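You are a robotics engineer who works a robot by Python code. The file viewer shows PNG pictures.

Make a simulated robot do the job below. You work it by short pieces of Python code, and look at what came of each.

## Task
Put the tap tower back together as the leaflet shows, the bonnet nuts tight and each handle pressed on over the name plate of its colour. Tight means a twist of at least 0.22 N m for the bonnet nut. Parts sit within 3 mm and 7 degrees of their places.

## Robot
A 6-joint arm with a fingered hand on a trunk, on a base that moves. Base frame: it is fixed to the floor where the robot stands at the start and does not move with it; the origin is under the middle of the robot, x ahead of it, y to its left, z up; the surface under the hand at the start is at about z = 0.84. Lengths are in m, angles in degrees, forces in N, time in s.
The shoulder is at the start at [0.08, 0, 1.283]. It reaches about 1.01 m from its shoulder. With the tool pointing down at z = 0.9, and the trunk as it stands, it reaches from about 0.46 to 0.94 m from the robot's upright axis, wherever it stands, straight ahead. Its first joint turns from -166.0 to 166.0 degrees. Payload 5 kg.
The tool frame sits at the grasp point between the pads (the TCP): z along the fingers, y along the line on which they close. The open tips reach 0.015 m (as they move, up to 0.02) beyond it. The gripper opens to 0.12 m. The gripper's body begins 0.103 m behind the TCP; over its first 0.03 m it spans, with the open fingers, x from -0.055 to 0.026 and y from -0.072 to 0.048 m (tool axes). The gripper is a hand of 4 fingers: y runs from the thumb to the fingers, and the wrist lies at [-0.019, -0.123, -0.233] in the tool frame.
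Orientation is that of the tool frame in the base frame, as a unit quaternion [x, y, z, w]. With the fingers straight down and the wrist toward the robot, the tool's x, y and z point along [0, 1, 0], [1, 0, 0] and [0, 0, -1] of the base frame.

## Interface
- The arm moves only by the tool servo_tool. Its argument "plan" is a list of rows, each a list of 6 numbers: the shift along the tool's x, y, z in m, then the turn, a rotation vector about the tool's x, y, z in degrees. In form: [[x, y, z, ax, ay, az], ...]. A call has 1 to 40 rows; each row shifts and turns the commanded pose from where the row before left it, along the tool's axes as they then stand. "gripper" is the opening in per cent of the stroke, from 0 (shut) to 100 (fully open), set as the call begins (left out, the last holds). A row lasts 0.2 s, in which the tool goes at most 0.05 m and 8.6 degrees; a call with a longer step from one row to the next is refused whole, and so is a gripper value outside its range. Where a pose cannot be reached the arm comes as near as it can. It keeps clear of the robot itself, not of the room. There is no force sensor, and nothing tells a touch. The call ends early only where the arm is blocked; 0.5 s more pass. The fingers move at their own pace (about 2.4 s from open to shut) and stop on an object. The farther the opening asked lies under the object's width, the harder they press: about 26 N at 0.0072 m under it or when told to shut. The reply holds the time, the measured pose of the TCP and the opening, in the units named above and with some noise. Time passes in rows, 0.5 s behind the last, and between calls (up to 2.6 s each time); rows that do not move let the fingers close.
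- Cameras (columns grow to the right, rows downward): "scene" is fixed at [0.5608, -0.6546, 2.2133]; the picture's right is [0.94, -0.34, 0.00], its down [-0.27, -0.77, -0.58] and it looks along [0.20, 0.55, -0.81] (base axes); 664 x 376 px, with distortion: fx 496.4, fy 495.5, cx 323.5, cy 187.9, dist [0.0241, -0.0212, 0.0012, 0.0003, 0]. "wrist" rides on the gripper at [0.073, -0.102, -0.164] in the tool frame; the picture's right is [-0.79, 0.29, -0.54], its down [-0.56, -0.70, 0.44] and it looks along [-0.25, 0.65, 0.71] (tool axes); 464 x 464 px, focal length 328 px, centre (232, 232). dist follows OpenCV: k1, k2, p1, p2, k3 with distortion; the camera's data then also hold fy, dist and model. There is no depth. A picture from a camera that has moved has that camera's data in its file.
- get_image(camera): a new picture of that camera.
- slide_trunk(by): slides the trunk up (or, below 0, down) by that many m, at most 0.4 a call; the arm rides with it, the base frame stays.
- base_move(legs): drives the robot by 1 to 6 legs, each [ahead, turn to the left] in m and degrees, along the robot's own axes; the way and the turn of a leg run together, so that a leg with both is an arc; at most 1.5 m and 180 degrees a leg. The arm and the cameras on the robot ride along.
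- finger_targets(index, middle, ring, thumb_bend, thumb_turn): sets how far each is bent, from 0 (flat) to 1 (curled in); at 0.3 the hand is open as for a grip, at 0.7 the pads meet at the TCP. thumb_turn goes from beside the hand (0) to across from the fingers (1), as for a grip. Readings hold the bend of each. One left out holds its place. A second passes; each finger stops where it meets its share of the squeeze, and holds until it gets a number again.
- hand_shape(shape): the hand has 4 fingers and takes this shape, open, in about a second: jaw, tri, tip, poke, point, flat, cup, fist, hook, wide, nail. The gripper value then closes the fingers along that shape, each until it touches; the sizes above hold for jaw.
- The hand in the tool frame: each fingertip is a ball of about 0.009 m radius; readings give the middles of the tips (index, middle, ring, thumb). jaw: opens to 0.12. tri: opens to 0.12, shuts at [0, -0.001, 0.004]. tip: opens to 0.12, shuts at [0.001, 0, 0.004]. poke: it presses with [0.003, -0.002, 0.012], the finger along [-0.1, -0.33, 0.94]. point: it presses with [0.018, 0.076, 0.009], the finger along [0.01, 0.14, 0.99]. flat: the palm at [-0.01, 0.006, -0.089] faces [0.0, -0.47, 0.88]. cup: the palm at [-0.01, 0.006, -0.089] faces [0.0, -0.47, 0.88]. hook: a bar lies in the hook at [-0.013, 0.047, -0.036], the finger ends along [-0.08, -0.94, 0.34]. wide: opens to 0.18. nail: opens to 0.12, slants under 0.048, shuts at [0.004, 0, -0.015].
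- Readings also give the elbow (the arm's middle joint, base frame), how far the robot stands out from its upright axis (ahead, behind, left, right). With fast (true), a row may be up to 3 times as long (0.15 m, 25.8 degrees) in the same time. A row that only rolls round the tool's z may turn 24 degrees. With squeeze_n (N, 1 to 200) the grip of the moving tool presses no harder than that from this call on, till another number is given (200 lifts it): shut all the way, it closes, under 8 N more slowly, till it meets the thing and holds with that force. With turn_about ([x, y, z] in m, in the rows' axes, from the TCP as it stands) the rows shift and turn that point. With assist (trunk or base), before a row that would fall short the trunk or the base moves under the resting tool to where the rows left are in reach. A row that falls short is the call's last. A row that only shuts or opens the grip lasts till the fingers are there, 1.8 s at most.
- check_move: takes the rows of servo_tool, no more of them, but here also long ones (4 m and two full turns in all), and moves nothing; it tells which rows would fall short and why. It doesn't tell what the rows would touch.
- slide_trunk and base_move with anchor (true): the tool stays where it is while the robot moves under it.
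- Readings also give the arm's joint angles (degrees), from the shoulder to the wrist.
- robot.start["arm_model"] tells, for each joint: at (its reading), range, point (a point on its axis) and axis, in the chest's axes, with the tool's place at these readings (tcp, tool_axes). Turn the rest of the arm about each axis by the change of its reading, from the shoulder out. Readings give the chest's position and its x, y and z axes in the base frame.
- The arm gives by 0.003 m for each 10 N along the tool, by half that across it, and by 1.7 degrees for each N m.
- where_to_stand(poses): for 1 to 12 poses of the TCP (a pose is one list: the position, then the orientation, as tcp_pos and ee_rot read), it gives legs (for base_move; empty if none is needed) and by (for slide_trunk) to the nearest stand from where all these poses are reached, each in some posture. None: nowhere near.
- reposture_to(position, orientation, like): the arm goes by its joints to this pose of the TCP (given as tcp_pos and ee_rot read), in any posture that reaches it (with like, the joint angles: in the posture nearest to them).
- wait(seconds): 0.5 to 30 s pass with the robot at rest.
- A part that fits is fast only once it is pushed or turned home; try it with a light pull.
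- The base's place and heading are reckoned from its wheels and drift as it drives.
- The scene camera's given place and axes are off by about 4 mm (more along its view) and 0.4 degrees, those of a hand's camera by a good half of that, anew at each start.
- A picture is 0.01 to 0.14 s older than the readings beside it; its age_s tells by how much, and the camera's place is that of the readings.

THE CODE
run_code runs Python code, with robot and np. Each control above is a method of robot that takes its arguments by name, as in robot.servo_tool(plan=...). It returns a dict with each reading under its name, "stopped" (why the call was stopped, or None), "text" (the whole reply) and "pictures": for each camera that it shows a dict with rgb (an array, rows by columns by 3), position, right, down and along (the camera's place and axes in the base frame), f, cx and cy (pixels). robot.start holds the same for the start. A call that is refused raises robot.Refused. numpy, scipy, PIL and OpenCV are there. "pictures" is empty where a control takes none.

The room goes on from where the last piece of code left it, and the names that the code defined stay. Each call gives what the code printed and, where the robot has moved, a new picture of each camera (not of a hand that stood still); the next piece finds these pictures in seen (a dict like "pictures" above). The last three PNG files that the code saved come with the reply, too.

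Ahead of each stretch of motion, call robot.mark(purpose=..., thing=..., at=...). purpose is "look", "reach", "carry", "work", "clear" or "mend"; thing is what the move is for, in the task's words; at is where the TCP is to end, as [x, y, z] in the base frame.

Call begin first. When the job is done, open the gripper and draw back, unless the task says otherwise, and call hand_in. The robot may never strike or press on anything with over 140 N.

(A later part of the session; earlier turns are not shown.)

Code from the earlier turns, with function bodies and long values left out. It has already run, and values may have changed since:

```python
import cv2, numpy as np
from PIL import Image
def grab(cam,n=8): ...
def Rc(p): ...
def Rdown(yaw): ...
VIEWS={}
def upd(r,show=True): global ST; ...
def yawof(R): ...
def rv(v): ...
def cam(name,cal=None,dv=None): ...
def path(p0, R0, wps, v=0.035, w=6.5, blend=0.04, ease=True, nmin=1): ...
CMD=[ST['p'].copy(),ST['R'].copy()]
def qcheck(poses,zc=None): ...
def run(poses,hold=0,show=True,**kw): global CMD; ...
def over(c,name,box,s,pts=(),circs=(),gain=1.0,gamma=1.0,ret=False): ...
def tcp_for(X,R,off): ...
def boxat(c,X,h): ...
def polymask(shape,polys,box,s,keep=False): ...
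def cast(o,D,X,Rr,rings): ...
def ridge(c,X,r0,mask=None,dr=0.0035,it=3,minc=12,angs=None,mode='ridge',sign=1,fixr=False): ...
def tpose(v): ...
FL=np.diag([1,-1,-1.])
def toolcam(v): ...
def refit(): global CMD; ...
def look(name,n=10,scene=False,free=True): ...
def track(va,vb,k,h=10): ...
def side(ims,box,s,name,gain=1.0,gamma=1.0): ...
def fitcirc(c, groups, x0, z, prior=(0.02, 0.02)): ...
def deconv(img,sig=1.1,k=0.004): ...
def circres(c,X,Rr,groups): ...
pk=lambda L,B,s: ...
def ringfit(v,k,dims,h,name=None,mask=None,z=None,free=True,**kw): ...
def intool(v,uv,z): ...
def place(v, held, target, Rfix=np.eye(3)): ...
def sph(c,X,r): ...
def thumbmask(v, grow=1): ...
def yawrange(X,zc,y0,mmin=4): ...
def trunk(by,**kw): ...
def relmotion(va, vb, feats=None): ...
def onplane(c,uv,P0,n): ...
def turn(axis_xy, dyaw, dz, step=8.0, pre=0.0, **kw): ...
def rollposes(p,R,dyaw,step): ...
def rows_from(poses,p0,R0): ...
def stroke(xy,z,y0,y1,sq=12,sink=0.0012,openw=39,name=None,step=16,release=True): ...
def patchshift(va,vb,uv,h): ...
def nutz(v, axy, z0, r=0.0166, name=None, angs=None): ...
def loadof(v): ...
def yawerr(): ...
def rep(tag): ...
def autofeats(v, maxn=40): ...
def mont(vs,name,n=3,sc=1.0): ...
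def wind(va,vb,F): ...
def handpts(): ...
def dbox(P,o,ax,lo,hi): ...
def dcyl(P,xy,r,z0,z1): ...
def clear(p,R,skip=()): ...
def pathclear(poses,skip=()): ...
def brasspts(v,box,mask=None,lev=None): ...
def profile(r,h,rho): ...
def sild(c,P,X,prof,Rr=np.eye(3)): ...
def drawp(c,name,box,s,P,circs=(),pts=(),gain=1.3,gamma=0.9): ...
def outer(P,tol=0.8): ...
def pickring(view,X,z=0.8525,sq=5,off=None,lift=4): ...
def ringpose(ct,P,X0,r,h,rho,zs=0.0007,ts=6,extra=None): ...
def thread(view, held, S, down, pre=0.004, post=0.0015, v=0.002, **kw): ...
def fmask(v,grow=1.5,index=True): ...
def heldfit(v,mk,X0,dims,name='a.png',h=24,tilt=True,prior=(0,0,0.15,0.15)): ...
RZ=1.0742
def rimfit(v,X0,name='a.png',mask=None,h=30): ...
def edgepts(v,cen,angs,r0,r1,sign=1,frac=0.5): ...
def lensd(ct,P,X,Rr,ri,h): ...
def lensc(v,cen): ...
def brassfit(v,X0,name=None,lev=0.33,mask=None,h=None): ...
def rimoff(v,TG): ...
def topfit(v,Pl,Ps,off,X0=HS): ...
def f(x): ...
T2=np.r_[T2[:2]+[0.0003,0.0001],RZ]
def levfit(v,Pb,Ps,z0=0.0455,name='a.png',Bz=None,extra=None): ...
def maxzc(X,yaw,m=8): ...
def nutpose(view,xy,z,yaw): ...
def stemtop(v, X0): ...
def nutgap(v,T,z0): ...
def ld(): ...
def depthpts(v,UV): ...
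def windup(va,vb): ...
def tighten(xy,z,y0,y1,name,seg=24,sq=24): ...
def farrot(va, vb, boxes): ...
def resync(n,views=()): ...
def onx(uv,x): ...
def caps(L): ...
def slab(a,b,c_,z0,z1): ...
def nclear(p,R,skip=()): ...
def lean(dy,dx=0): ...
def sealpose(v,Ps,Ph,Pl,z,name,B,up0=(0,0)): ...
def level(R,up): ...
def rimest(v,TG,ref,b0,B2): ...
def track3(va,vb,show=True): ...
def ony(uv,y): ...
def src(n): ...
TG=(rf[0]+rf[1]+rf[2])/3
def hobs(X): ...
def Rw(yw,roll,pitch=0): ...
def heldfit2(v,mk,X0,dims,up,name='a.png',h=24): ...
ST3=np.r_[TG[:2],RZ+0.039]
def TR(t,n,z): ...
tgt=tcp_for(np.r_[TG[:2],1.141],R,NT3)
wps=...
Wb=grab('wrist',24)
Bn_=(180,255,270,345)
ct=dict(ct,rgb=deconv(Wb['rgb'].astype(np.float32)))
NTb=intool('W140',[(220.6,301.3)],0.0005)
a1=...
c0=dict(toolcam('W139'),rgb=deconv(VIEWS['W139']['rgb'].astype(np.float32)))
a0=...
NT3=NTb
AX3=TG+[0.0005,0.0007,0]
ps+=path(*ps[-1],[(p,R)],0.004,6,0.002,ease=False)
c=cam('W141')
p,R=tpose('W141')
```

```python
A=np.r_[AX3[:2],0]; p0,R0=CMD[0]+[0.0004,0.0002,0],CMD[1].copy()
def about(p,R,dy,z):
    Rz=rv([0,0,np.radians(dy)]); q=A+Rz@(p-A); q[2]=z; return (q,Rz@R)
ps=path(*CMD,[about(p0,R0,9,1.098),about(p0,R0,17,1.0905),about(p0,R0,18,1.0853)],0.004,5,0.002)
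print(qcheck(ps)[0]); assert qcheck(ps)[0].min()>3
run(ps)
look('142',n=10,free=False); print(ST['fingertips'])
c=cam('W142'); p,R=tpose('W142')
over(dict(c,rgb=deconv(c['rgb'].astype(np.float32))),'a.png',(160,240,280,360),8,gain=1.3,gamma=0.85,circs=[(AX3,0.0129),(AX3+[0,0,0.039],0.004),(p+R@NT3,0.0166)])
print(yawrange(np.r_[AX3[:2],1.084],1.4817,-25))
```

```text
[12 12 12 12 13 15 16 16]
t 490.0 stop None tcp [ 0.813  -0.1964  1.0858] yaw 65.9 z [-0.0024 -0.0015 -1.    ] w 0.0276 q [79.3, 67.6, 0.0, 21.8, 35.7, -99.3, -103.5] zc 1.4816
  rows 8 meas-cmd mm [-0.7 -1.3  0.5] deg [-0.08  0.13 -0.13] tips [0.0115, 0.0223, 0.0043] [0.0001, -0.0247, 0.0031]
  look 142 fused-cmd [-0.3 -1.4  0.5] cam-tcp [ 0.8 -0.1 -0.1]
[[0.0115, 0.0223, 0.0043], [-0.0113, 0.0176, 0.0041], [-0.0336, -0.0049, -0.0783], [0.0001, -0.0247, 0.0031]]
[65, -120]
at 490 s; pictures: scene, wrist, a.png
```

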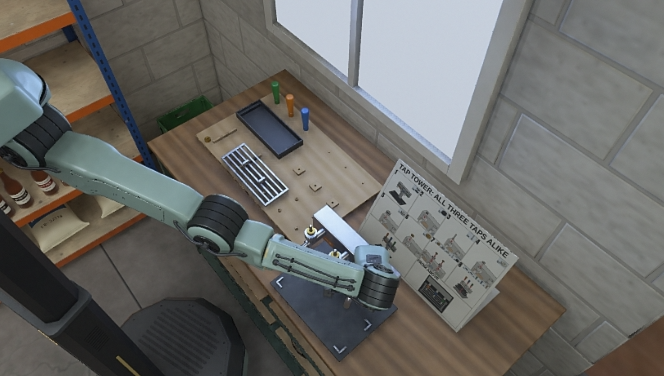

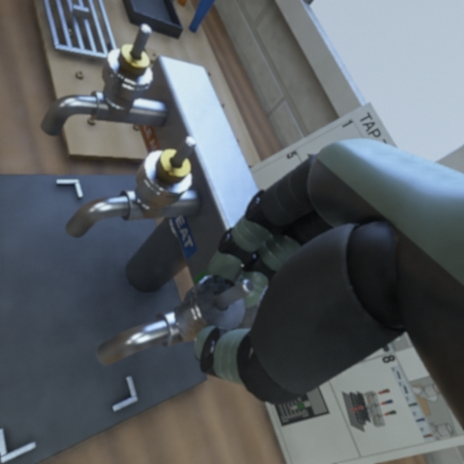

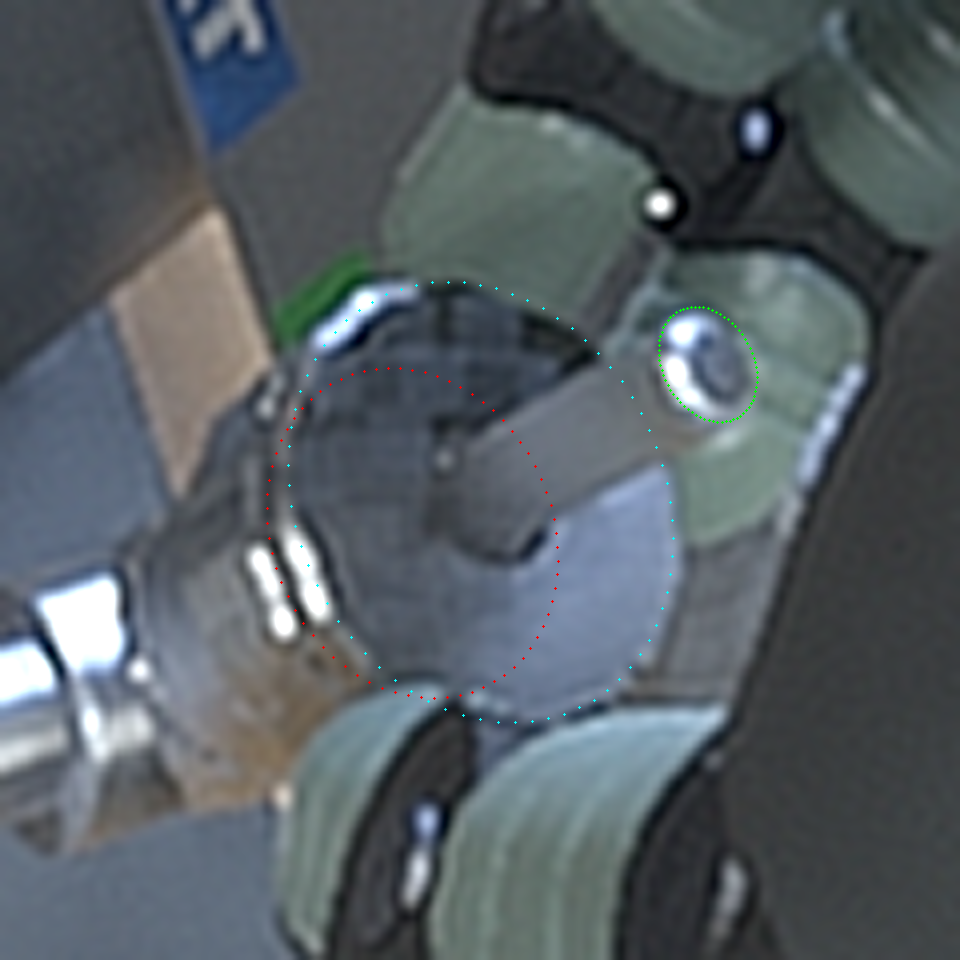

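```python
T3v=np.r_[AX3[:2],RZ]
for v,T,z0 in (('W95',T2,1.0905),('W96a',T2,1.088),('W96',T2,1.087),('W97',T2,1.086),('W98',T2,1.085),('W99',T2,1.084),('W100',T2,1.083),('W102',T2,1.081),('W142',T3v,1.0862)):
    try: print(v,nutgap(v,T,z0))
    except Exception as ex: print(v,ex)
side([deconv(VIEWS[k]['rgb'].astype(np.float32)) for k in ['W96a','W142']],(170,250,280,350),7,'a.png',gain=1.3,gamma=0.85)
```

```text
W95 23.85
W96a 25.46
W96 25.57
W97 25.2
W98 26.13
W99 27.07
W100 28.52
W102 31.89
W142 25.59
at 490 s; pictures: a.png
```

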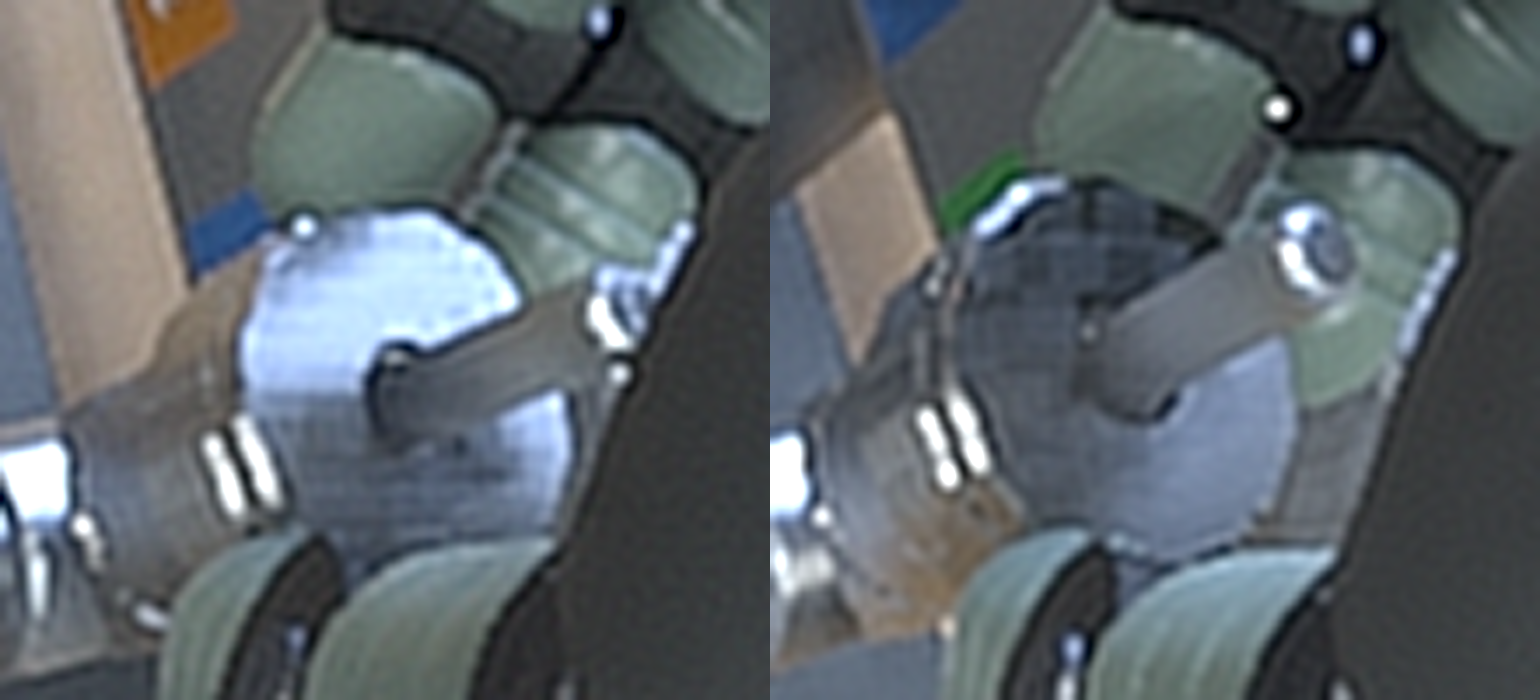

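```python
robot.mark(purpose='work',thing='bonnet nut',at=[float(AX3[0]),float(AX3[1]),1.08])
turn(AX3-[0.0003,0.0003,0],-180,-0.001,step=8.2,pre=-0.002); print(ST['fingertips'])
look('143g',n=6,free=False)
run([],hold=1,gripper=39,show=False)
look('143',n=12)
print(nutgap('W143',T3v,1.0862))
c=cam('W143'); p,R=tpose('W143')
over(dict(c,rgb=deconv(c['rgb'].astype(np.float32))),'a.png',(160,240,280,360),8,gain=1.3,gamma=0.85,circs=[(AX3,0.0129),(AX3+[0,0,0.039],0.004),(np.r_[AX3[:2],1.0865],0.0166)])
```

```text
t 494.9 stop None tcp [ 0.8024 -0.1926  1.0852] yaw -113.8 z [ 0.0031 -0.0047 -1.    ] w 0.0268 q [59.6, 46.1, 0.0, 65.6, -39.6, -108.7, 78.9] zc 1.4825
  rows 23 meas-cmd mm [-0.3  1.4  2.9] deg [-0.28 -0.17  0.21] tips [0.0125, 0.0215, 0.0043] [0.0022, -0.0239, 0.0033]
[[0.0125, 0.0215, 0.0043], [-0.0107, 0.0165, 0.0038], [-0.0336, -0.0049, -0.0783], [0.0022, -0.0239, 0.0033]]
  look 143g fused-cmd [-0.4  0.9  2.4] cam-tcp [-0.1 -1.1 -1. ]
  look 143 fused-cmd [-0.2  0.1  1.2] cam-tcp [-0.8  1.3 -1.3]
26.02
at 496 s; pictures: scene, wrist, a.png
```

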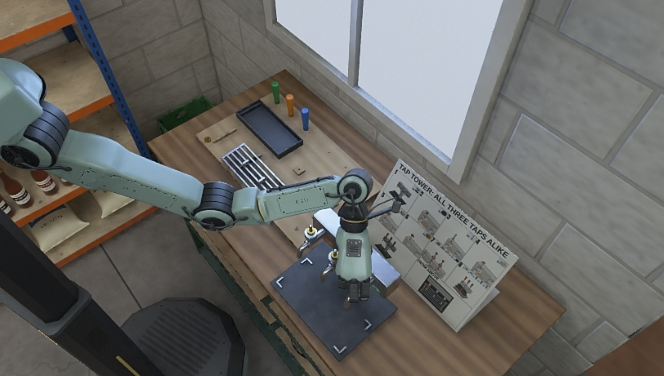

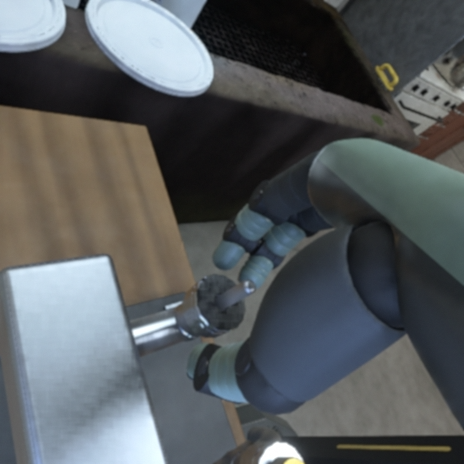

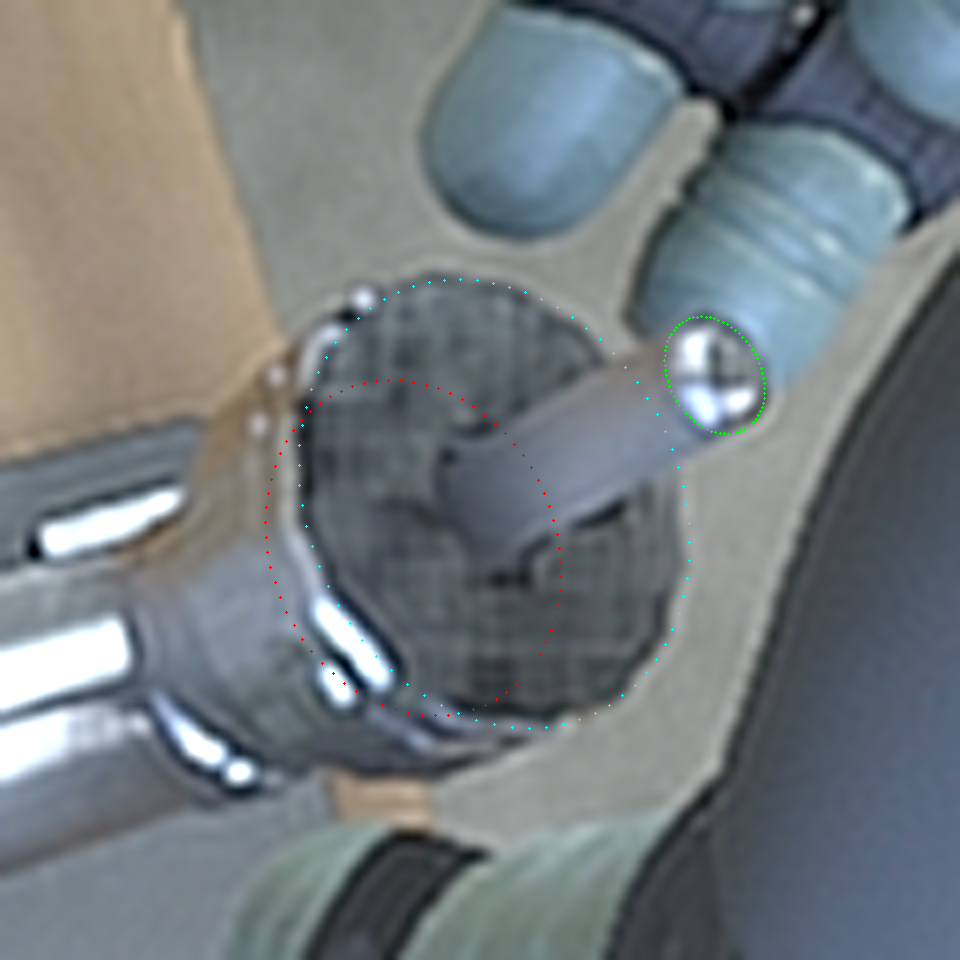

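```python
A3=AX3[:2]+[0.0001,-0.0001]; print(A3)
stroke(A3,1.0832,62,-117,sq=16,name='144',step=18); g=nutgap('W144',T3v,1.086); print('gap',g,'load',loadof('W144g'))
stroke(A3,1.0824,62,-117,sq=16,name='145',step=18); g=nutgap('W145',T3v,1.085); print('gap',g,'load',loadof('W145g'))
side([deconv(VIEWS[k]['rgb'].astype(np.float32)) for k in ['W144','W145']],(170,250,280,350),7,'a.png',gain=1.3,gamma=0.85)
```

```text
[ 0.8086 -0.1943]
t 500.9 stop None tcp [ 0.8082 -0.1945  1.0852] yaw 62.1 z [ 0.0024  0.0015 -1.    ] w 0.0303 q [79.9, 61.5, 0.0, 34.4, 37.1, -102.5, -96.9] zc 1.4821
  rows 1 meas-cmd mm [-0.4 -0.2  2. ] deg [ 0.08 -0.14  0.12] tips [0.0112, 0.0216, 0.0051] [0.0001, -0.0285, 0.0044]
t 504.0 stop None tcp [ 0.8083 -0.1945  1.0847] yaw -117.1 z [ 0.0044  0.001  -1.    ] w 0.0245 q [59.7, 48.5, 0.0, 60.9, -39.2, -109.0, 83.1] zc 1.482
  rows 12 meas-cmd mm [-0.3 -0.2  2.7] deg [ 0.06 -0.25 -0.07] tips [0.0121, 0.02, 0.0048] [0.0005, -0.0255, 0.0021]
  tips [[0.0112, 0.0216, 0.0051], [-0.0106, 0.0237, 0.0052]] [0.0001, -0.0285, 0.0044] -> [[0.0121, 0.02, 0.0048], [-0.0114, 0.0204, 0.0044]] [0.0005, -0.0255, 0.0021]
  look 144g fused-cmd [-0.3 -0.2  2.6] cam-tcp [-0.  -0.  -0.2]
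  look 144 fused-cmd [-0.2  0.4  1.2] cam-tcp [ 0.5  1.2 -1.3]
gap 25.67 load -0.15000000000000038
t 509.6 stop None tcp [ 0.8088 -0.1946  1.086 ] yaw 61.9 z [-0.0005 -0.0019 -1.    ] w 0.0244 q [79.9, 61.1, 0.0, 35.2, 36.9, -102.6, -96.7] zc 1.4821
  rows 1 meas-cmd mm [ 0.2 -0.3  3.6] deg [-0.11  0.03 -0.13] tips [0.0123, 0.0198, 0.0051] [0.0002, -0.0248, 0.0045]
t 512.6 stop None tcp [ 0.8077 -0.1956  1.0837] yaw -117.1 z [ 0.0015 -0.0107 -0.9999] w 0.0236 q [59.4, 48.2, 0.0, 61.1, -39.6, -108.8, 83.3] zc 1.482
  rows 12 meas-cmd mm [-0.9 -1.3  2.5] deg [-0.61 -0.09 -0.07] tips [0.0125, 0.0186, 0.0054] [0.0013, -0.0239, 0.0024]
  tips [[0.0123, 0.0198, 0.0051], [-0.0123, 0.0209, 0.0052]] [0.0002, -0.0248, 0.0045] -> [[0.0125, 0.0186, 0.0054], [-0.0115, 0.0198, 0.0044]] [0.0013, -0.0239, 0.0024]
  look 145g fused-cmd [-1.5 -1.1  1.9] cam-tcp [-1.2  0.3 -1.2]
  look 145 fused-cmd [-0.3  0.2  0.5] cam-tcp [ 0.9  0.  -0.4]
gap 26.65 load -0.7999999999999995
at 514 s; pictures: scene, wrist, a.png
```

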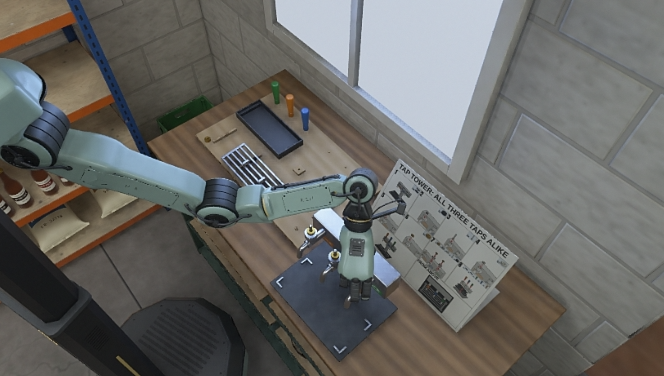

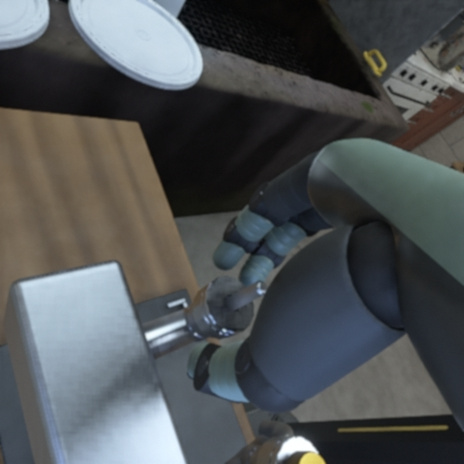

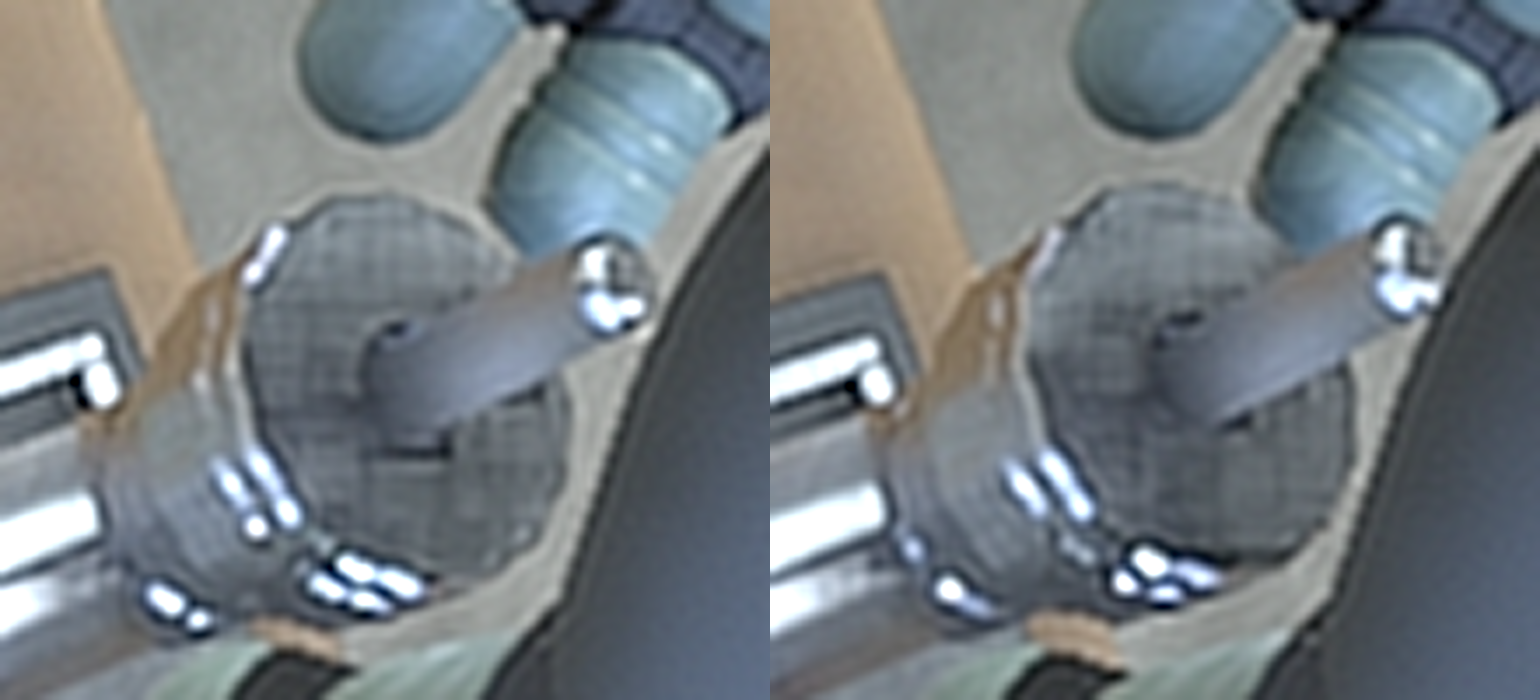

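```python
stroke(A3,1.0816,62,-117,sq=16,name='146',step=18); g=nutgap('W146',T3v,1.0845); print('gap',g,'load',loadof('W146g'))
assert abs(loadof('W146g'))<2.5
stroke(A3,1.0803,62,-117,sq=16,name='147',step=18); g=nutgap('W147',T3v,1.0835); print('gap',g,'load',loadof('W147g'))
side([deconv(VIEWS[k]['rgb'].astype(np.float32)) for k in ['W146','W147']],(170,250,280,350),7,'a.png',gain=1.3,gamma=0.85)
print('nut2',[(v,nutgap(v,T2,z)) for v,z in (('W100',1.083),('W101',1.0815))])
```

```text
t 518.6 stop None tcp [ 0.8088 -0.1942  1.0835] yaw 62.1 z [-0.0024 -0.0015 -1.    ] w 0.0254 q [79.8, 61.8, 0.0, 33.5, 36.8, -102.0, -97.2] zc 1.4821
  rows 1 meas-cmd mm [0.2 0.1 1.9] deg [-0.08  0.14  0.12] tips [0.0121, 0.022, 0.0049] [0.0003, -0.0264, 0.0039]
t 521.8 stop None tcp [ 0.8091 -0.1945  1.0832] yaw -116.7 z [ 0.001  -0.0044 -1.    ] w 0.0236 q [59.5, 48.3, 0.0, 60.9, -39.4, -108.7, 83.1] zc 1.4821
  rows 12 meas-cmd mm [ 0.5 -0.2  2.8] deg [-0.25 -0.06  0.29] tips [0.0113, 0.0198, 0.0053] [0.0, -0.0241, 0.0027]
  tips [[0.0121, 0.022, 0.0049], [-0.0104, 0.0219, 0.0056]] [0.0003, -0.0264, 0.0039] -> [[0.0113, 0.0198, 0.0053], [-0.012, 0.02, 0.0034]] [0.0, -0.0241, 0.0027]
  look 146g fused-cmd [-0.7  0.2  2.1] cam-tcp [-2.3  0.7 -1.4]
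  look 146 fused-cmd [-0.3  0.   1. ] cam-tcp [-0.7  0.1  0.5]
gap 27.32 load -0.3500000000000005
t 527.4 stop None tcp [ 0.8092 -0.194   1.0815] yaw 61.9 z [ 0.  0. -1.] w 0.0272 q [79.8, 61.3, 0.0, 34.2, 36.9, -102.0, -97.0] zc 1.482
  rows 1 meas-cmd mm [0.6 0.3 1.2] deg [ 0.    0.   -0.13] tips [0.0126, 0.02, 0.0049] [-0.0003, -0.025, 0.0033]
t 530.4 stop None tcp [ 0.8082 -0.1946  1.0804] yaw -117.2 z [ 0.0058 -0.0014 -1.    ] w 0.0252 q [59.6, 48.4, 0.0, 60.6, -39.2, -108.7, 83.6] zc 1.482
  rows 12 meas-cmd mm [-0.4 -0.3  1.3] deg [-0.08 -0.33 -0.18] tips [0.0106, 0.0203, 0.0049] [0.0001, -0.0244, 0.0034]
  tips [[0.0126, 0.02, 0.0049], [-0.0106, 0.0208, 0.0036]] [-0.0003, -0.025, 0.0033] -> [[0.0106, 0.0203, 0.0049], [-0.0124, 0.0207, 0.0044]] [0.0001, -0.0244, 0.0034]
  look 147g fused-cmd [-0.2 -0.5  1.2] cam-tcp [ 0.5 -0.4 -0.2]
  look 147 fused-cmd [-0.7  0.4  0.5] cam-tcp [ 0.6  0.2 -1.4]
gap 28.25 load -0.9999999999999998
nut2 [('W100', np.float64(28.52)), ('W101', np.float64(29.45))]
at 532 s; pictures: scene, wrist, a.png
```

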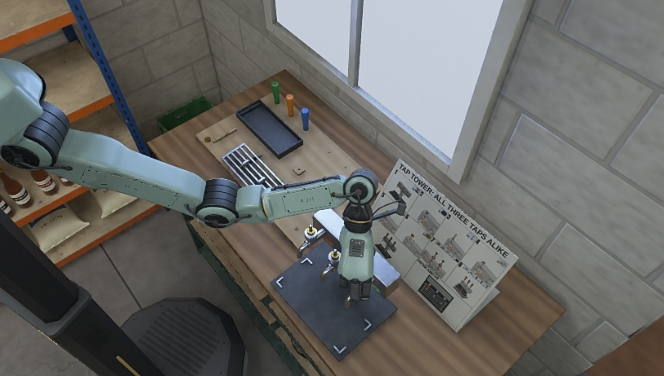

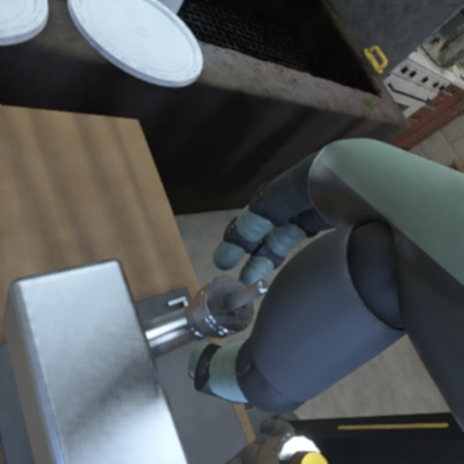

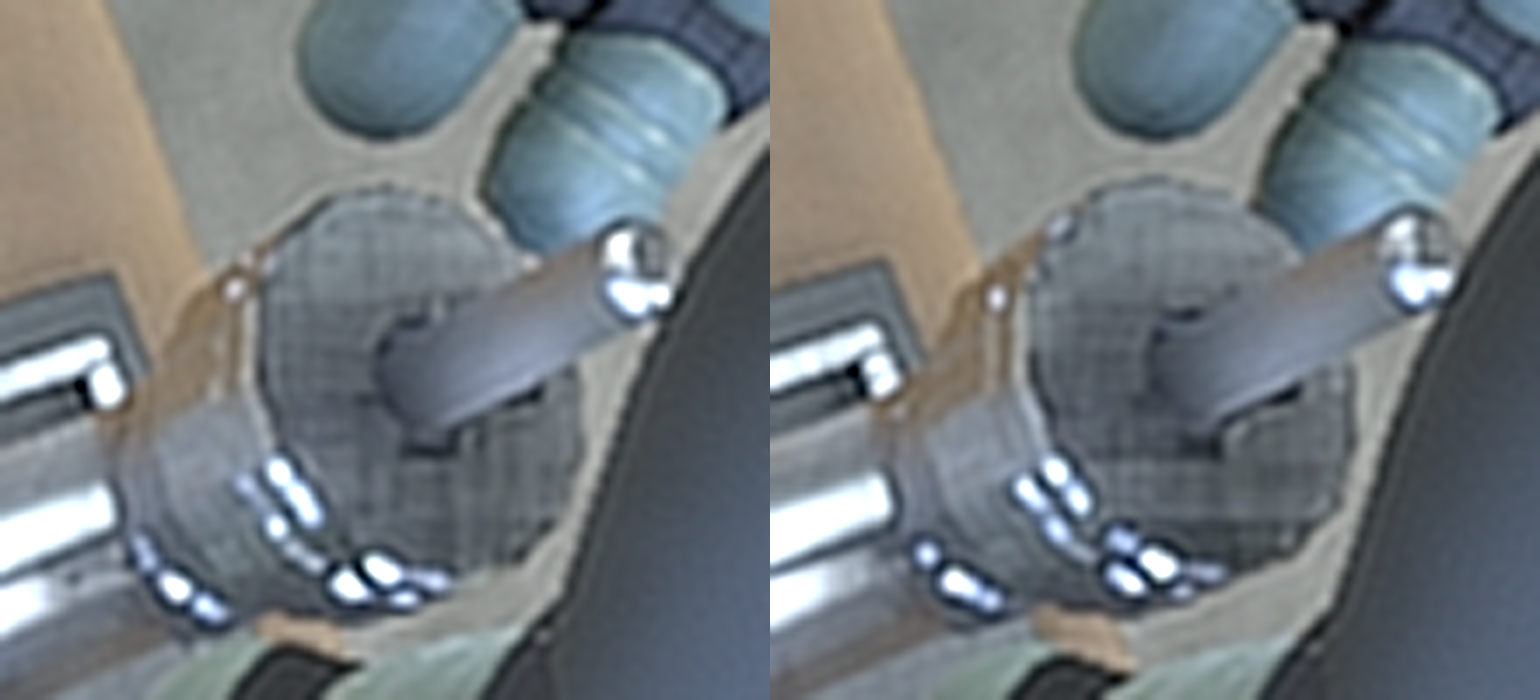

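```python
stroke(A3,1.0795,62,-117,sq=16,name='148',step=16); g=nutgap('W148',T3v,1.0825); print('gap',g,'load',loadof('W148g'))
try: windup('W148','W148g')
except Exception as ex: print(ex)
side([deconv(VIEWS[k]['rgb'].astype(np.float32)) for k in ['W148g','W148']],(170,250,280,350),7,'a.png',gain=1.3,gamma=0.85)
```

```text
t 536.6 stop None tcp [ 0.8087 -0.1949  1.0813] yaw 62.2 z [-0.0005 -0.0019 -1.    ] w 0.0257 q [79.8, 61.6, 0.0, 33.4, 36.8, -101.8, -97.4] zc 1.4821
  rows 1 meas-cmd mm [ 0.1 -0.6  1.8] deg [-0.11  0.03  0.23] tips [0.0125, 0.0198, 0.005] [-0.0001, -0.0249, 0.0034]
t 539.8 stop None tcp [ 0.8079 -0.1952  1.0807] yaw -116.7 z [-0.0014 -0.0058 -1.    ] w 0.0257 q [59.5, 48.2, 0.0, 60.6, -39.6, -108.5, 83.2] zc 1.482
  rows 13 meas-cmd mm [-0.7 -0.9  2.4] deg [-0.33  0.08  0.29] tips [0.0125, 0.0198, 0.005] [0.0013, -0.0244, 0.0029]
  tips [[0.0125, 0.0198, 0.005], [-0.0114, 0.0198, 0.0043]] [-0.0001, -0.0249, 0.0034] -> [[0.0125, 0.0198, 0.005], [-0.0123, 0.0202, 0.0045]] [0.0013, -0.0244, 0.0029]
  look 148g fused-cmd [-0.8 -0.6  1.7] cam-tcp [-0.1  0.6 -1.4]
  look 148 fused-cmd [-0.5 -0.4  1.1] cam-tcp [-0.6 -0.4  0.9]
gap 29.19 load -1.1999999999999997
W148 W148g shift(tool) [-0.25 -0.28 -0.06] yaw wind-up -0.20 deg = -0.12 Nm tilt [-0.09 -0.06] 25 2.1 load -1.2
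at 541 s; pictures: scene, wrist, a.png
```

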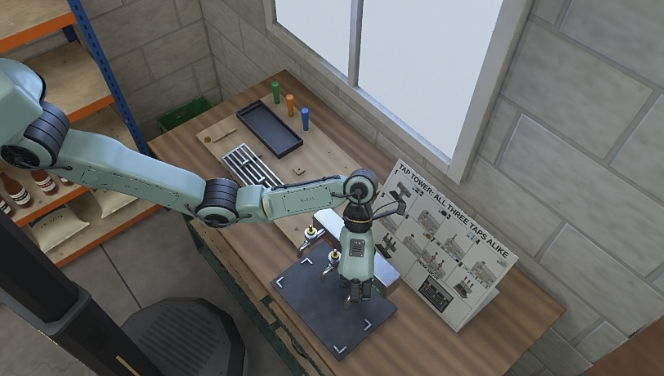

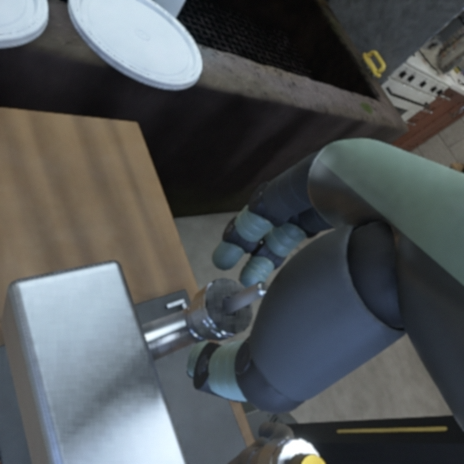

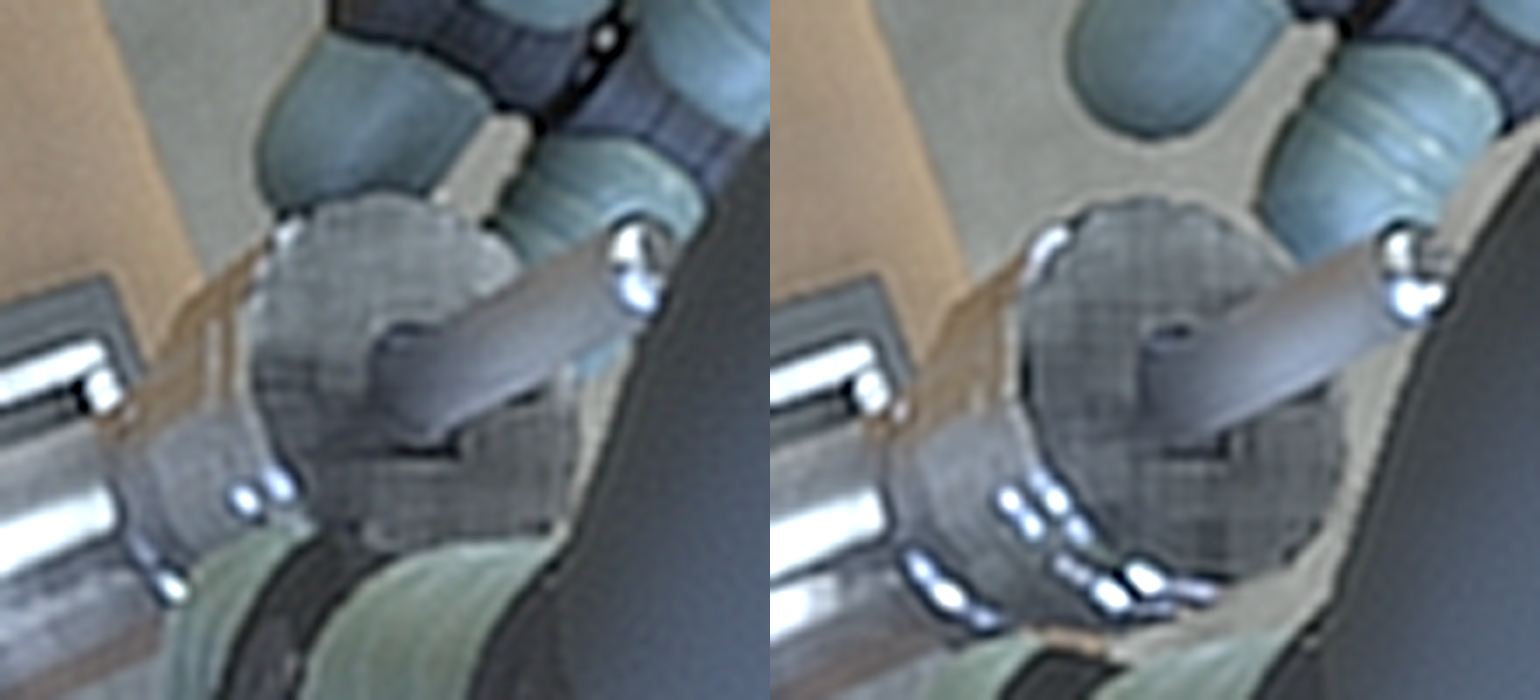

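```python
def tighten2(xy,z,y0,segs,name,sq=24):
    cur=yawof(CMD[1]); first=(np.r_[xy[:2],z],Rdown(cur+min(6,y0-cur)))
    ps=[first]+rollposes(*first,y0-yawof(first[1]),22); assert qcheck(ps)[0].min()>=0
    run(ps,show=False); run([],hold=1,gripper=0,squeeze_n=sq,show=False); rep('grip'); y=y0
    for k,d in enumerate(segs):
        n=max(3,int(np.ceil(d/12))); ps=[(CMD[0].copy(),Rdown(y-d*(i+1)/n)) for i in range(n)]; y-=d
        run(ps,show=False); rep('seg'); look(name+'s%d'%(k+1),n=6,free=False)
        if ld()>3.3 or (yawerr()>0.45 and ld()>2): return y,k+1
    return None,k+1
print(tighten2(A3,1.0785,62,[60,30,26,22,20,20],'149'))
```

```text
grip yaw 62.0 err 0.09 load 0.2 [0.0114, 0.0202, 0.0056] [-0.0107, 0.0204, 0.0051] [0.0002, -0.025, 0.003] pos [ 0.4 -0.9  1.9]
seg yaw 2.0 err 0.35 load 2.0 [0.0118, 0.0175, 0.0049] [-0.0117, 0.0198, 0.0045] [-0.002, -0.0244, 0.0032] pos [-0.9  1.   2.1]
  look 149s1 fused-cmd [-0.8  0.3  1.8] cam-tcp [ 0.3 -1.4 -0.5]
seg yaw -28.0 err 0.67 load 5.0 [0.0118, 0.0175, 0.0049] [-0.0116, 0.0211, 0.006] [-0.0049, -0.0242, 0.0032] pos [0.9 0.9 2. ]
  look 149s2 fused-cmd [1.1 1.3 1.1] cam-tcp [ 0.5  0.8 -1.8]
(-28, 2)
at 548 s; pictures: scene, wrist
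```

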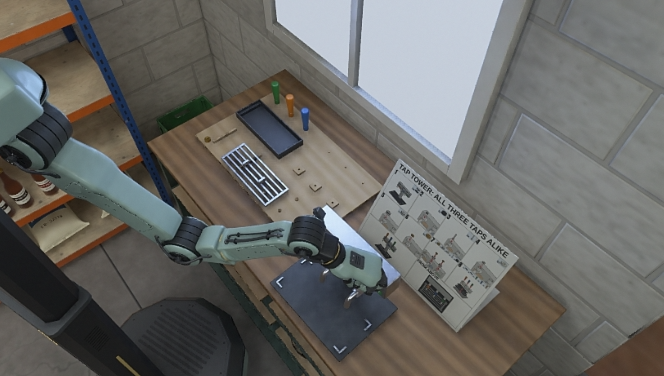

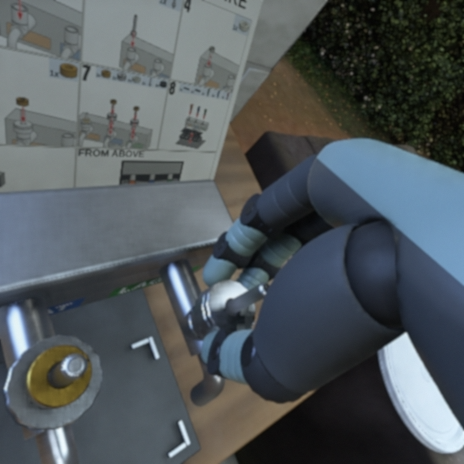

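```python
look('149g',n=16,free=False)
robot.mark(purpose='clear',thing='bonnet nut',at=[0.808,-0.195,1.155])
run([],hold=1,gripper=39)
look('149',n=16)
windup('W149','W149g')
farrot('W149','W149g',[(x,y) for x in range(300,450,24) for y in range(20,130,24)])
print(nutgap('W149',T3v,1.081))
```

```text
look 149g fused-cmd [1.1 1.3 1.1] cam-tcp [ 0.5  0.8 -1.8]
t 549.7 stop None tcp [ 0.8076 -0.1956  1.08  ] yaw -27.9 z [ 0.0003 -0.0045 -1.    ] w 0.0484 q [72.8, 32.9, 0.0, 90.0, 3.4, -85.9, -5.1] zc 1.4822
  rows 1 meas-cmd mm [-1.  -1.3  1.5] deg [-0.26 -0.02  0.1 ] tips [0.0114, 0.0331, 0.004] [-0.0017, -0.034, 0.0031]
  look 149 fused-cmd [-0.3 -0.1  0.9] cam-tcp [0.8 2.1 0.6]
W149 W149g shift(tool) [2.05 0.89 0.03] yaw wind-up 0.43 deg = 0.26 Nm tilt [ 0.17 -0.22] 37 0.23 load 5.0
W149 W149g [ 0.01 -0.11  0.53] 3 0.05
30.18
at 550 s; pictures: scene, wrist
```

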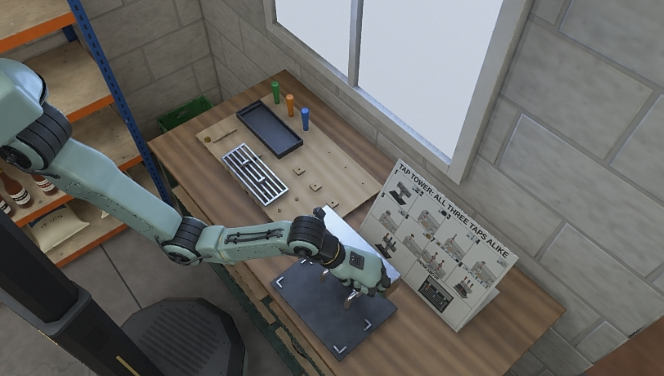

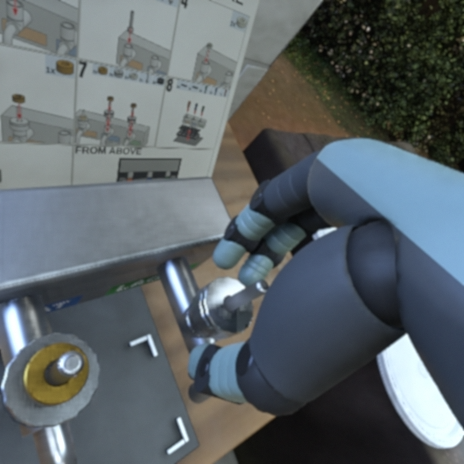

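```python
bx=[(x,y) for x in range(220,450,22) for y in range(20,130,22)]
for v in ('W144','W145','W146','W147','W148','W98','W99','W100','W101'):
    try: farrot(v,v+('g' if v+'g' in VIEWS else 's5'),bx)
    except Exception as ex: print(v,ex)
windup('W102','W102g')
for v in VIEWS:
    if v[0]=='W' and VIEWS[v].get('st',{}).get('shape')=='tri' and 110<VIEWS[v]['st']['t']<185: print(v,VIEWS[v]['st']['t'],round(yawof(VIEWS[v]['st']['R']),1),'load %.1f'%loadof(v),VIEWS[v]['st']['grip_width'])
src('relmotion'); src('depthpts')
```

```text
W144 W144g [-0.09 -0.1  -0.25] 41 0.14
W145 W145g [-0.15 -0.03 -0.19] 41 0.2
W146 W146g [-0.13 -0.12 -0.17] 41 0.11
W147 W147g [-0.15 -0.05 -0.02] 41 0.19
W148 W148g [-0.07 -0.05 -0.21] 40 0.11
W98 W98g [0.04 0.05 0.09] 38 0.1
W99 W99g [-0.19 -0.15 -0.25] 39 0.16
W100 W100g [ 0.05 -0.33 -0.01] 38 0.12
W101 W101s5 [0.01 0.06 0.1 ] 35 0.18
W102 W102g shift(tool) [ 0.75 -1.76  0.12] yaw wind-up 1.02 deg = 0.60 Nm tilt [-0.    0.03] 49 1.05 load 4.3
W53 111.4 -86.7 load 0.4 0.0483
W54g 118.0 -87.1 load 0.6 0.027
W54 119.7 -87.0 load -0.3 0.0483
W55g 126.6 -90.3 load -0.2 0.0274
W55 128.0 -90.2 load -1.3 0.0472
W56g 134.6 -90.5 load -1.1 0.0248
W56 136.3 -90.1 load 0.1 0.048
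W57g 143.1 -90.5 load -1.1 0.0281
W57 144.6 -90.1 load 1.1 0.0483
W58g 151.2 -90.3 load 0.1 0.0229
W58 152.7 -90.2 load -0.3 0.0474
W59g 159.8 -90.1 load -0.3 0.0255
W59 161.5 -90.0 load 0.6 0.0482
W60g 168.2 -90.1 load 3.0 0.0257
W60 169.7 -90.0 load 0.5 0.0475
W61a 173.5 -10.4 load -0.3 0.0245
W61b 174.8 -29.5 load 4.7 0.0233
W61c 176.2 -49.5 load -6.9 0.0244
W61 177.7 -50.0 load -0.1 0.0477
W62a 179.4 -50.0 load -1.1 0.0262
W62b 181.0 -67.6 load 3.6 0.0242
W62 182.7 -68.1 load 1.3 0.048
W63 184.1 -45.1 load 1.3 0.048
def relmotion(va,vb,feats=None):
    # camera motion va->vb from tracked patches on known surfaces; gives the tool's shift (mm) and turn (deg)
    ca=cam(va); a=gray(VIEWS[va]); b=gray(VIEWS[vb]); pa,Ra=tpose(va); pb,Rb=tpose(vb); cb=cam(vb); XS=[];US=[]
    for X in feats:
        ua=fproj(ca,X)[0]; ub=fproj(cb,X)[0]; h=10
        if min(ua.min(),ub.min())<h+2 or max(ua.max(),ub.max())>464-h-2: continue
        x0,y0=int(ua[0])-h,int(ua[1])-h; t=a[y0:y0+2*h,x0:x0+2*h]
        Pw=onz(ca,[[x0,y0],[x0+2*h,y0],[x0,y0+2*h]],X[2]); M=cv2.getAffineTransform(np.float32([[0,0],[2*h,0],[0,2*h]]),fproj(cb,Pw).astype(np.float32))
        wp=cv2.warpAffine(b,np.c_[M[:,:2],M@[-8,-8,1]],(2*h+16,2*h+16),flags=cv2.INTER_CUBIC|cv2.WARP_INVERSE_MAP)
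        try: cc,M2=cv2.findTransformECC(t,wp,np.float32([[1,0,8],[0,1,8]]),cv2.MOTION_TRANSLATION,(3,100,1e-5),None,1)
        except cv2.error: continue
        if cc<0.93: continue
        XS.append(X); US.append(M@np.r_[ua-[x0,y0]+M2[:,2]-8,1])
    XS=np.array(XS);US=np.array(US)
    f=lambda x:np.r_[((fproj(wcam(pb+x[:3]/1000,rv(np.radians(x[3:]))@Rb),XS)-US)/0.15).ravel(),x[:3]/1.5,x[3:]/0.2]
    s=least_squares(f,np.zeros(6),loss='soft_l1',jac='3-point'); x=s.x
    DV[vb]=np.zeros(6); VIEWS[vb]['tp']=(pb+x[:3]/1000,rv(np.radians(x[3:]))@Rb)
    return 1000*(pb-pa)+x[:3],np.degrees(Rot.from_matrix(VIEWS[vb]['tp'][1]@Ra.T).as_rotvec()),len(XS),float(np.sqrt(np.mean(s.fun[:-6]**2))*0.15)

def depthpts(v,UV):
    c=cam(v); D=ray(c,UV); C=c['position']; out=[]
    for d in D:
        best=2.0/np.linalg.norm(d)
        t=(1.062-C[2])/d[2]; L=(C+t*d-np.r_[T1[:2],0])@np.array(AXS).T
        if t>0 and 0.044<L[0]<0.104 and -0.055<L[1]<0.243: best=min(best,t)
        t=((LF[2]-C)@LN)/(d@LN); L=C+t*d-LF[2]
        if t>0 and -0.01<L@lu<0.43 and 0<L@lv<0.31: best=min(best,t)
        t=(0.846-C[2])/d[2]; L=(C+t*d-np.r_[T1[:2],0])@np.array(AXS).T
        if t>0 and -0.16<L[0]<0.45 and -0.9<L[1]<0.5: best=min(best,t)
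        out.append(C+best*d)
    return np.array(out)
at 550 s; pictures: none, as the robot has not moved
```

```python
for a_,b_ in (('W60','W60g'),('W61','W61c'),('W62','W62b')):
    try: farrot(a_,b_,[(x,y) for x in range(220,450,22) for y in range(20,130,22)])
    except Exception as ex: print(a_,ex)
    try: windup(a_,b_)
    except Exception as ex: print(a_,ex)
for v in ('W59g','W60g','W60','W61a','W61b','W61c','W61','W62a','W62b','W62','W101s5','W102s1','W102s2','W102s3','W102g','W102','W149s1','W149s2','W149'):
    s=VIEWS[v]['st']; print(v,round(yawof(s['R']),2),'cmd',round(yawof(VIEWS[v]['cmd'][1]),2),s['fingertips'][0],s['fingertips'][1],s['fingertips'][3],s['tcp_pos'])
```

```text
W60 W60g [-0.16 -0.25 -0.01] 33 0.39
W60 W60g shift(tool) [1.41 0.53 0.17] yaw wind-up -0.03 deg = -0.02 Nm tilt [-0.15 -0.2 ] 31 0.29 load 3.0
W61 W61c [ 0.09 -0.37  0.55] 34 0.35
W61 W61c shift(tool) [ 3.05  0.55 -0.24] yaw wind-up 0.54 deg = 0.32 Nm tilt [-0.01 -0.23] 45 0.11 load -6.9
W62 W62b [0.04 0.09 0.45] 38 0.43
W62 W62b shift(tool) [ 1.46 -0.16 -0.09] yaw wind-up 0.45 deg = 0.26 Nm tilt [0.03 0.1 ] 54 0.48 load 3.6
W59g -90.12 cmd -90.0 [0.0109, 0.0187, 0.004] [-0.011, 0.0196, 0.0041] [0.0003, -0.0252, 0.003] [0.7383, -0.0185, 1.0791]
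W60g -90.11 cmd -90.0 [0.0117, 0.0187, 0.004] [-0.0116, 0.0207, 0.0057] [-0.0029, -0.0244, 0.0023] [0.7398, -0.0174, 1.0782]
W60 -90.0 cmd -90.0 [0.0122, 0.0332, 0.005] [-0.0111, 0.0335, 0.0056] [0.0001, -0.0341, 0.0027] [0.7391, -0.0168, 1.0789]
W61a -10.39 cmd -10.0 [0.0118, 0.0201, 0.005] [-0.0124, 0.0202, 0.0042] [0.0, -0.0244, 0.0021] [0.7402, -0.018, 1.0781]
W61b -29.49 cmd -30.0 [0.0118, 0.0189, 0.0046] [-0.012, 0.0219, 0.0052] [-0.0048, -0.0238, 0.0032] [0.7394, -0.0159, 1.0789]
W61c -49.51 cmd -50.0 [0.0105, 0.0181, 0.0059] [-0.012, 0.0223, 0.0049] [0.0062, -0.0222, 0.0031] [0.7413, -0.0161, 1.0776]
W61 -50.01 cmd -50.0 [0.0116, 0.0317, 0.005] [-0.0119, 0.0322, 0.0038] [-0.0001, -0.0343, 0.0036] [0.7389, -0.017, 1.078]
W62a -50.01 cmd -50.0 [0.0109, 0.0202, 0.0058] [-0.0113, 0.0222, 0.0038] [0.0009, -0.0234, 0.0026] [0.7386, -0.0169, 1.0778]
W62b -67.63 cmd -68.0 [0.0115, 0.0191, 0.0037] [-0.0112, 0.022, 0.0036] [-0.0035, -0.0217, 0.0038] [0.74, -0.016, 1.0761]
W62 -68.1 cmd -68.0 [0.0113, 0.0334, 0.0046] [-0.0108, 0.0332, 0.0046] [-0.0011, -0.033, 0.003] [0.7381, -0.0162, 1.0781]
W101s5 -107.14 cmd -107.0 [0.0121, 0.0201, 0.0038] [-0.0119, 0.0194, 0.0048] [-0.0023, -0.024, 0.0031] [0.7719, -0.1064, 1.0799]
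W102s1 -3.97 cmd -4.0 [0.0117, 0.0207, 0.0051] [-0.0124, 0.0212, 0.0043] [-0.0011, -0.0229, 0.0031] [0.7725, -0.1074, 1.0806]
W102s2 -27.99 cmd -28.0 [0.0117, 0.0207, 0.0051] [-0.0124, 0.0212, 0.0043] [-0.0018, -0.0225, 0.0027] [0.773, -0.1048, 1.0816]
W102s3 -51.46 cmd -52.0 [0.0113, 0.02, 0.0039] [-0.0108, 0.0214, 0.0033] [-0.0042, -0.0234, 0.0033] [0.7734, -0.1052, 1.0796]
W102g -61.51 cmd -62.0 [0.0118, 0.0205, 0.0039] [-0.0116, 0.0213, 0.0043] [-0.0042, -0.0234, 0.0033] [0.7738, -0.1054, 1.0795]
W102 -62.09 cmd -62.0 [0.0116, 0.0318, 0.0039] [-0.0113, 0.0333, 0.0048] [0.0, -0.0357, 0.0041] [0.7743, -0.1082, 1.0811]
W149s1 2.35 cmd 2.0 [0.0118, 0.0175, 0.0049] [-0.0117, 0.0198, 0.0045] [-0.002, -0.0244, 0.0032] [0.8077, -0.1933, 1.0806]
W149s2 -27.33 cmd -28.0 [0.0118, 0.0175, 0.0049] [-0.0116, 0.0211, 0.006] [-0.0049, -0.0242, 0.0032] [0.8095, -0.1934, 1.0805]
W149 -27.9 cmd -28.0 [0.0114, 0.0331, 0.004] [-0.0106, 0.0331, 0.0049] [-0.0017, -0.034, 0.0031] [0.8076, -0.1956, 1.08]
at 550 s; pictures: none, as the robot has not moved
```

```python
robot.mark(purpose='work',thing='bonnet nut',at=[float(A3[0]),float(A3[1]),1.08])
run([],hold=1,gripper=0,squeeze_n=26,show=False); rep('grip'); y=-28
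for k,d in enumerate([18,10]):
    n=3; ps=[(CMD[0].copy(),Rdown(y-d*(i+1)/n)) for i in range(n)]; y-=d
    run(ps,show=False); rep('seg'); look('150s%d'%(k+1),n=14,free=False)
    if yawerr()>0.8: break
```

```text
grip yaw -28.0 err 0.11 load 0.5 [0.0119, 0.0213, 0.0034] [-0.011, 0.0208, 0.0047] [0.0, -0.025, 0.0027] pos [-0.7 -1.4  1.2]
seg yaw -46.0 err 0.41 load 4.5 [0.0121, 0.0198, 0.0035] [-0.0127, 0.0205, 0.005] [-0.0048, -0.0228, 0.0029] pos [-0.3 -0.2  0.3]
  look 150s1 fused-cmd [-0.7  0.7  0.3] cam-tcp [-0.7  1.8  0. ]
seg yaw -56.0 err 0.80 load 4.5 [0.0122, 0.0191, 0.0041] [-0.0127, 0.0205, 0.005] [-0.0048, -0.0228, 0.0029] pos [ 0.1 -0.3  0.5]
  look 150s2 fused-cmd [0.  0.4 0.6] cam-tcp [-0.1  1.3  0.2]
at 553 s; pictures: scene, wrist
```

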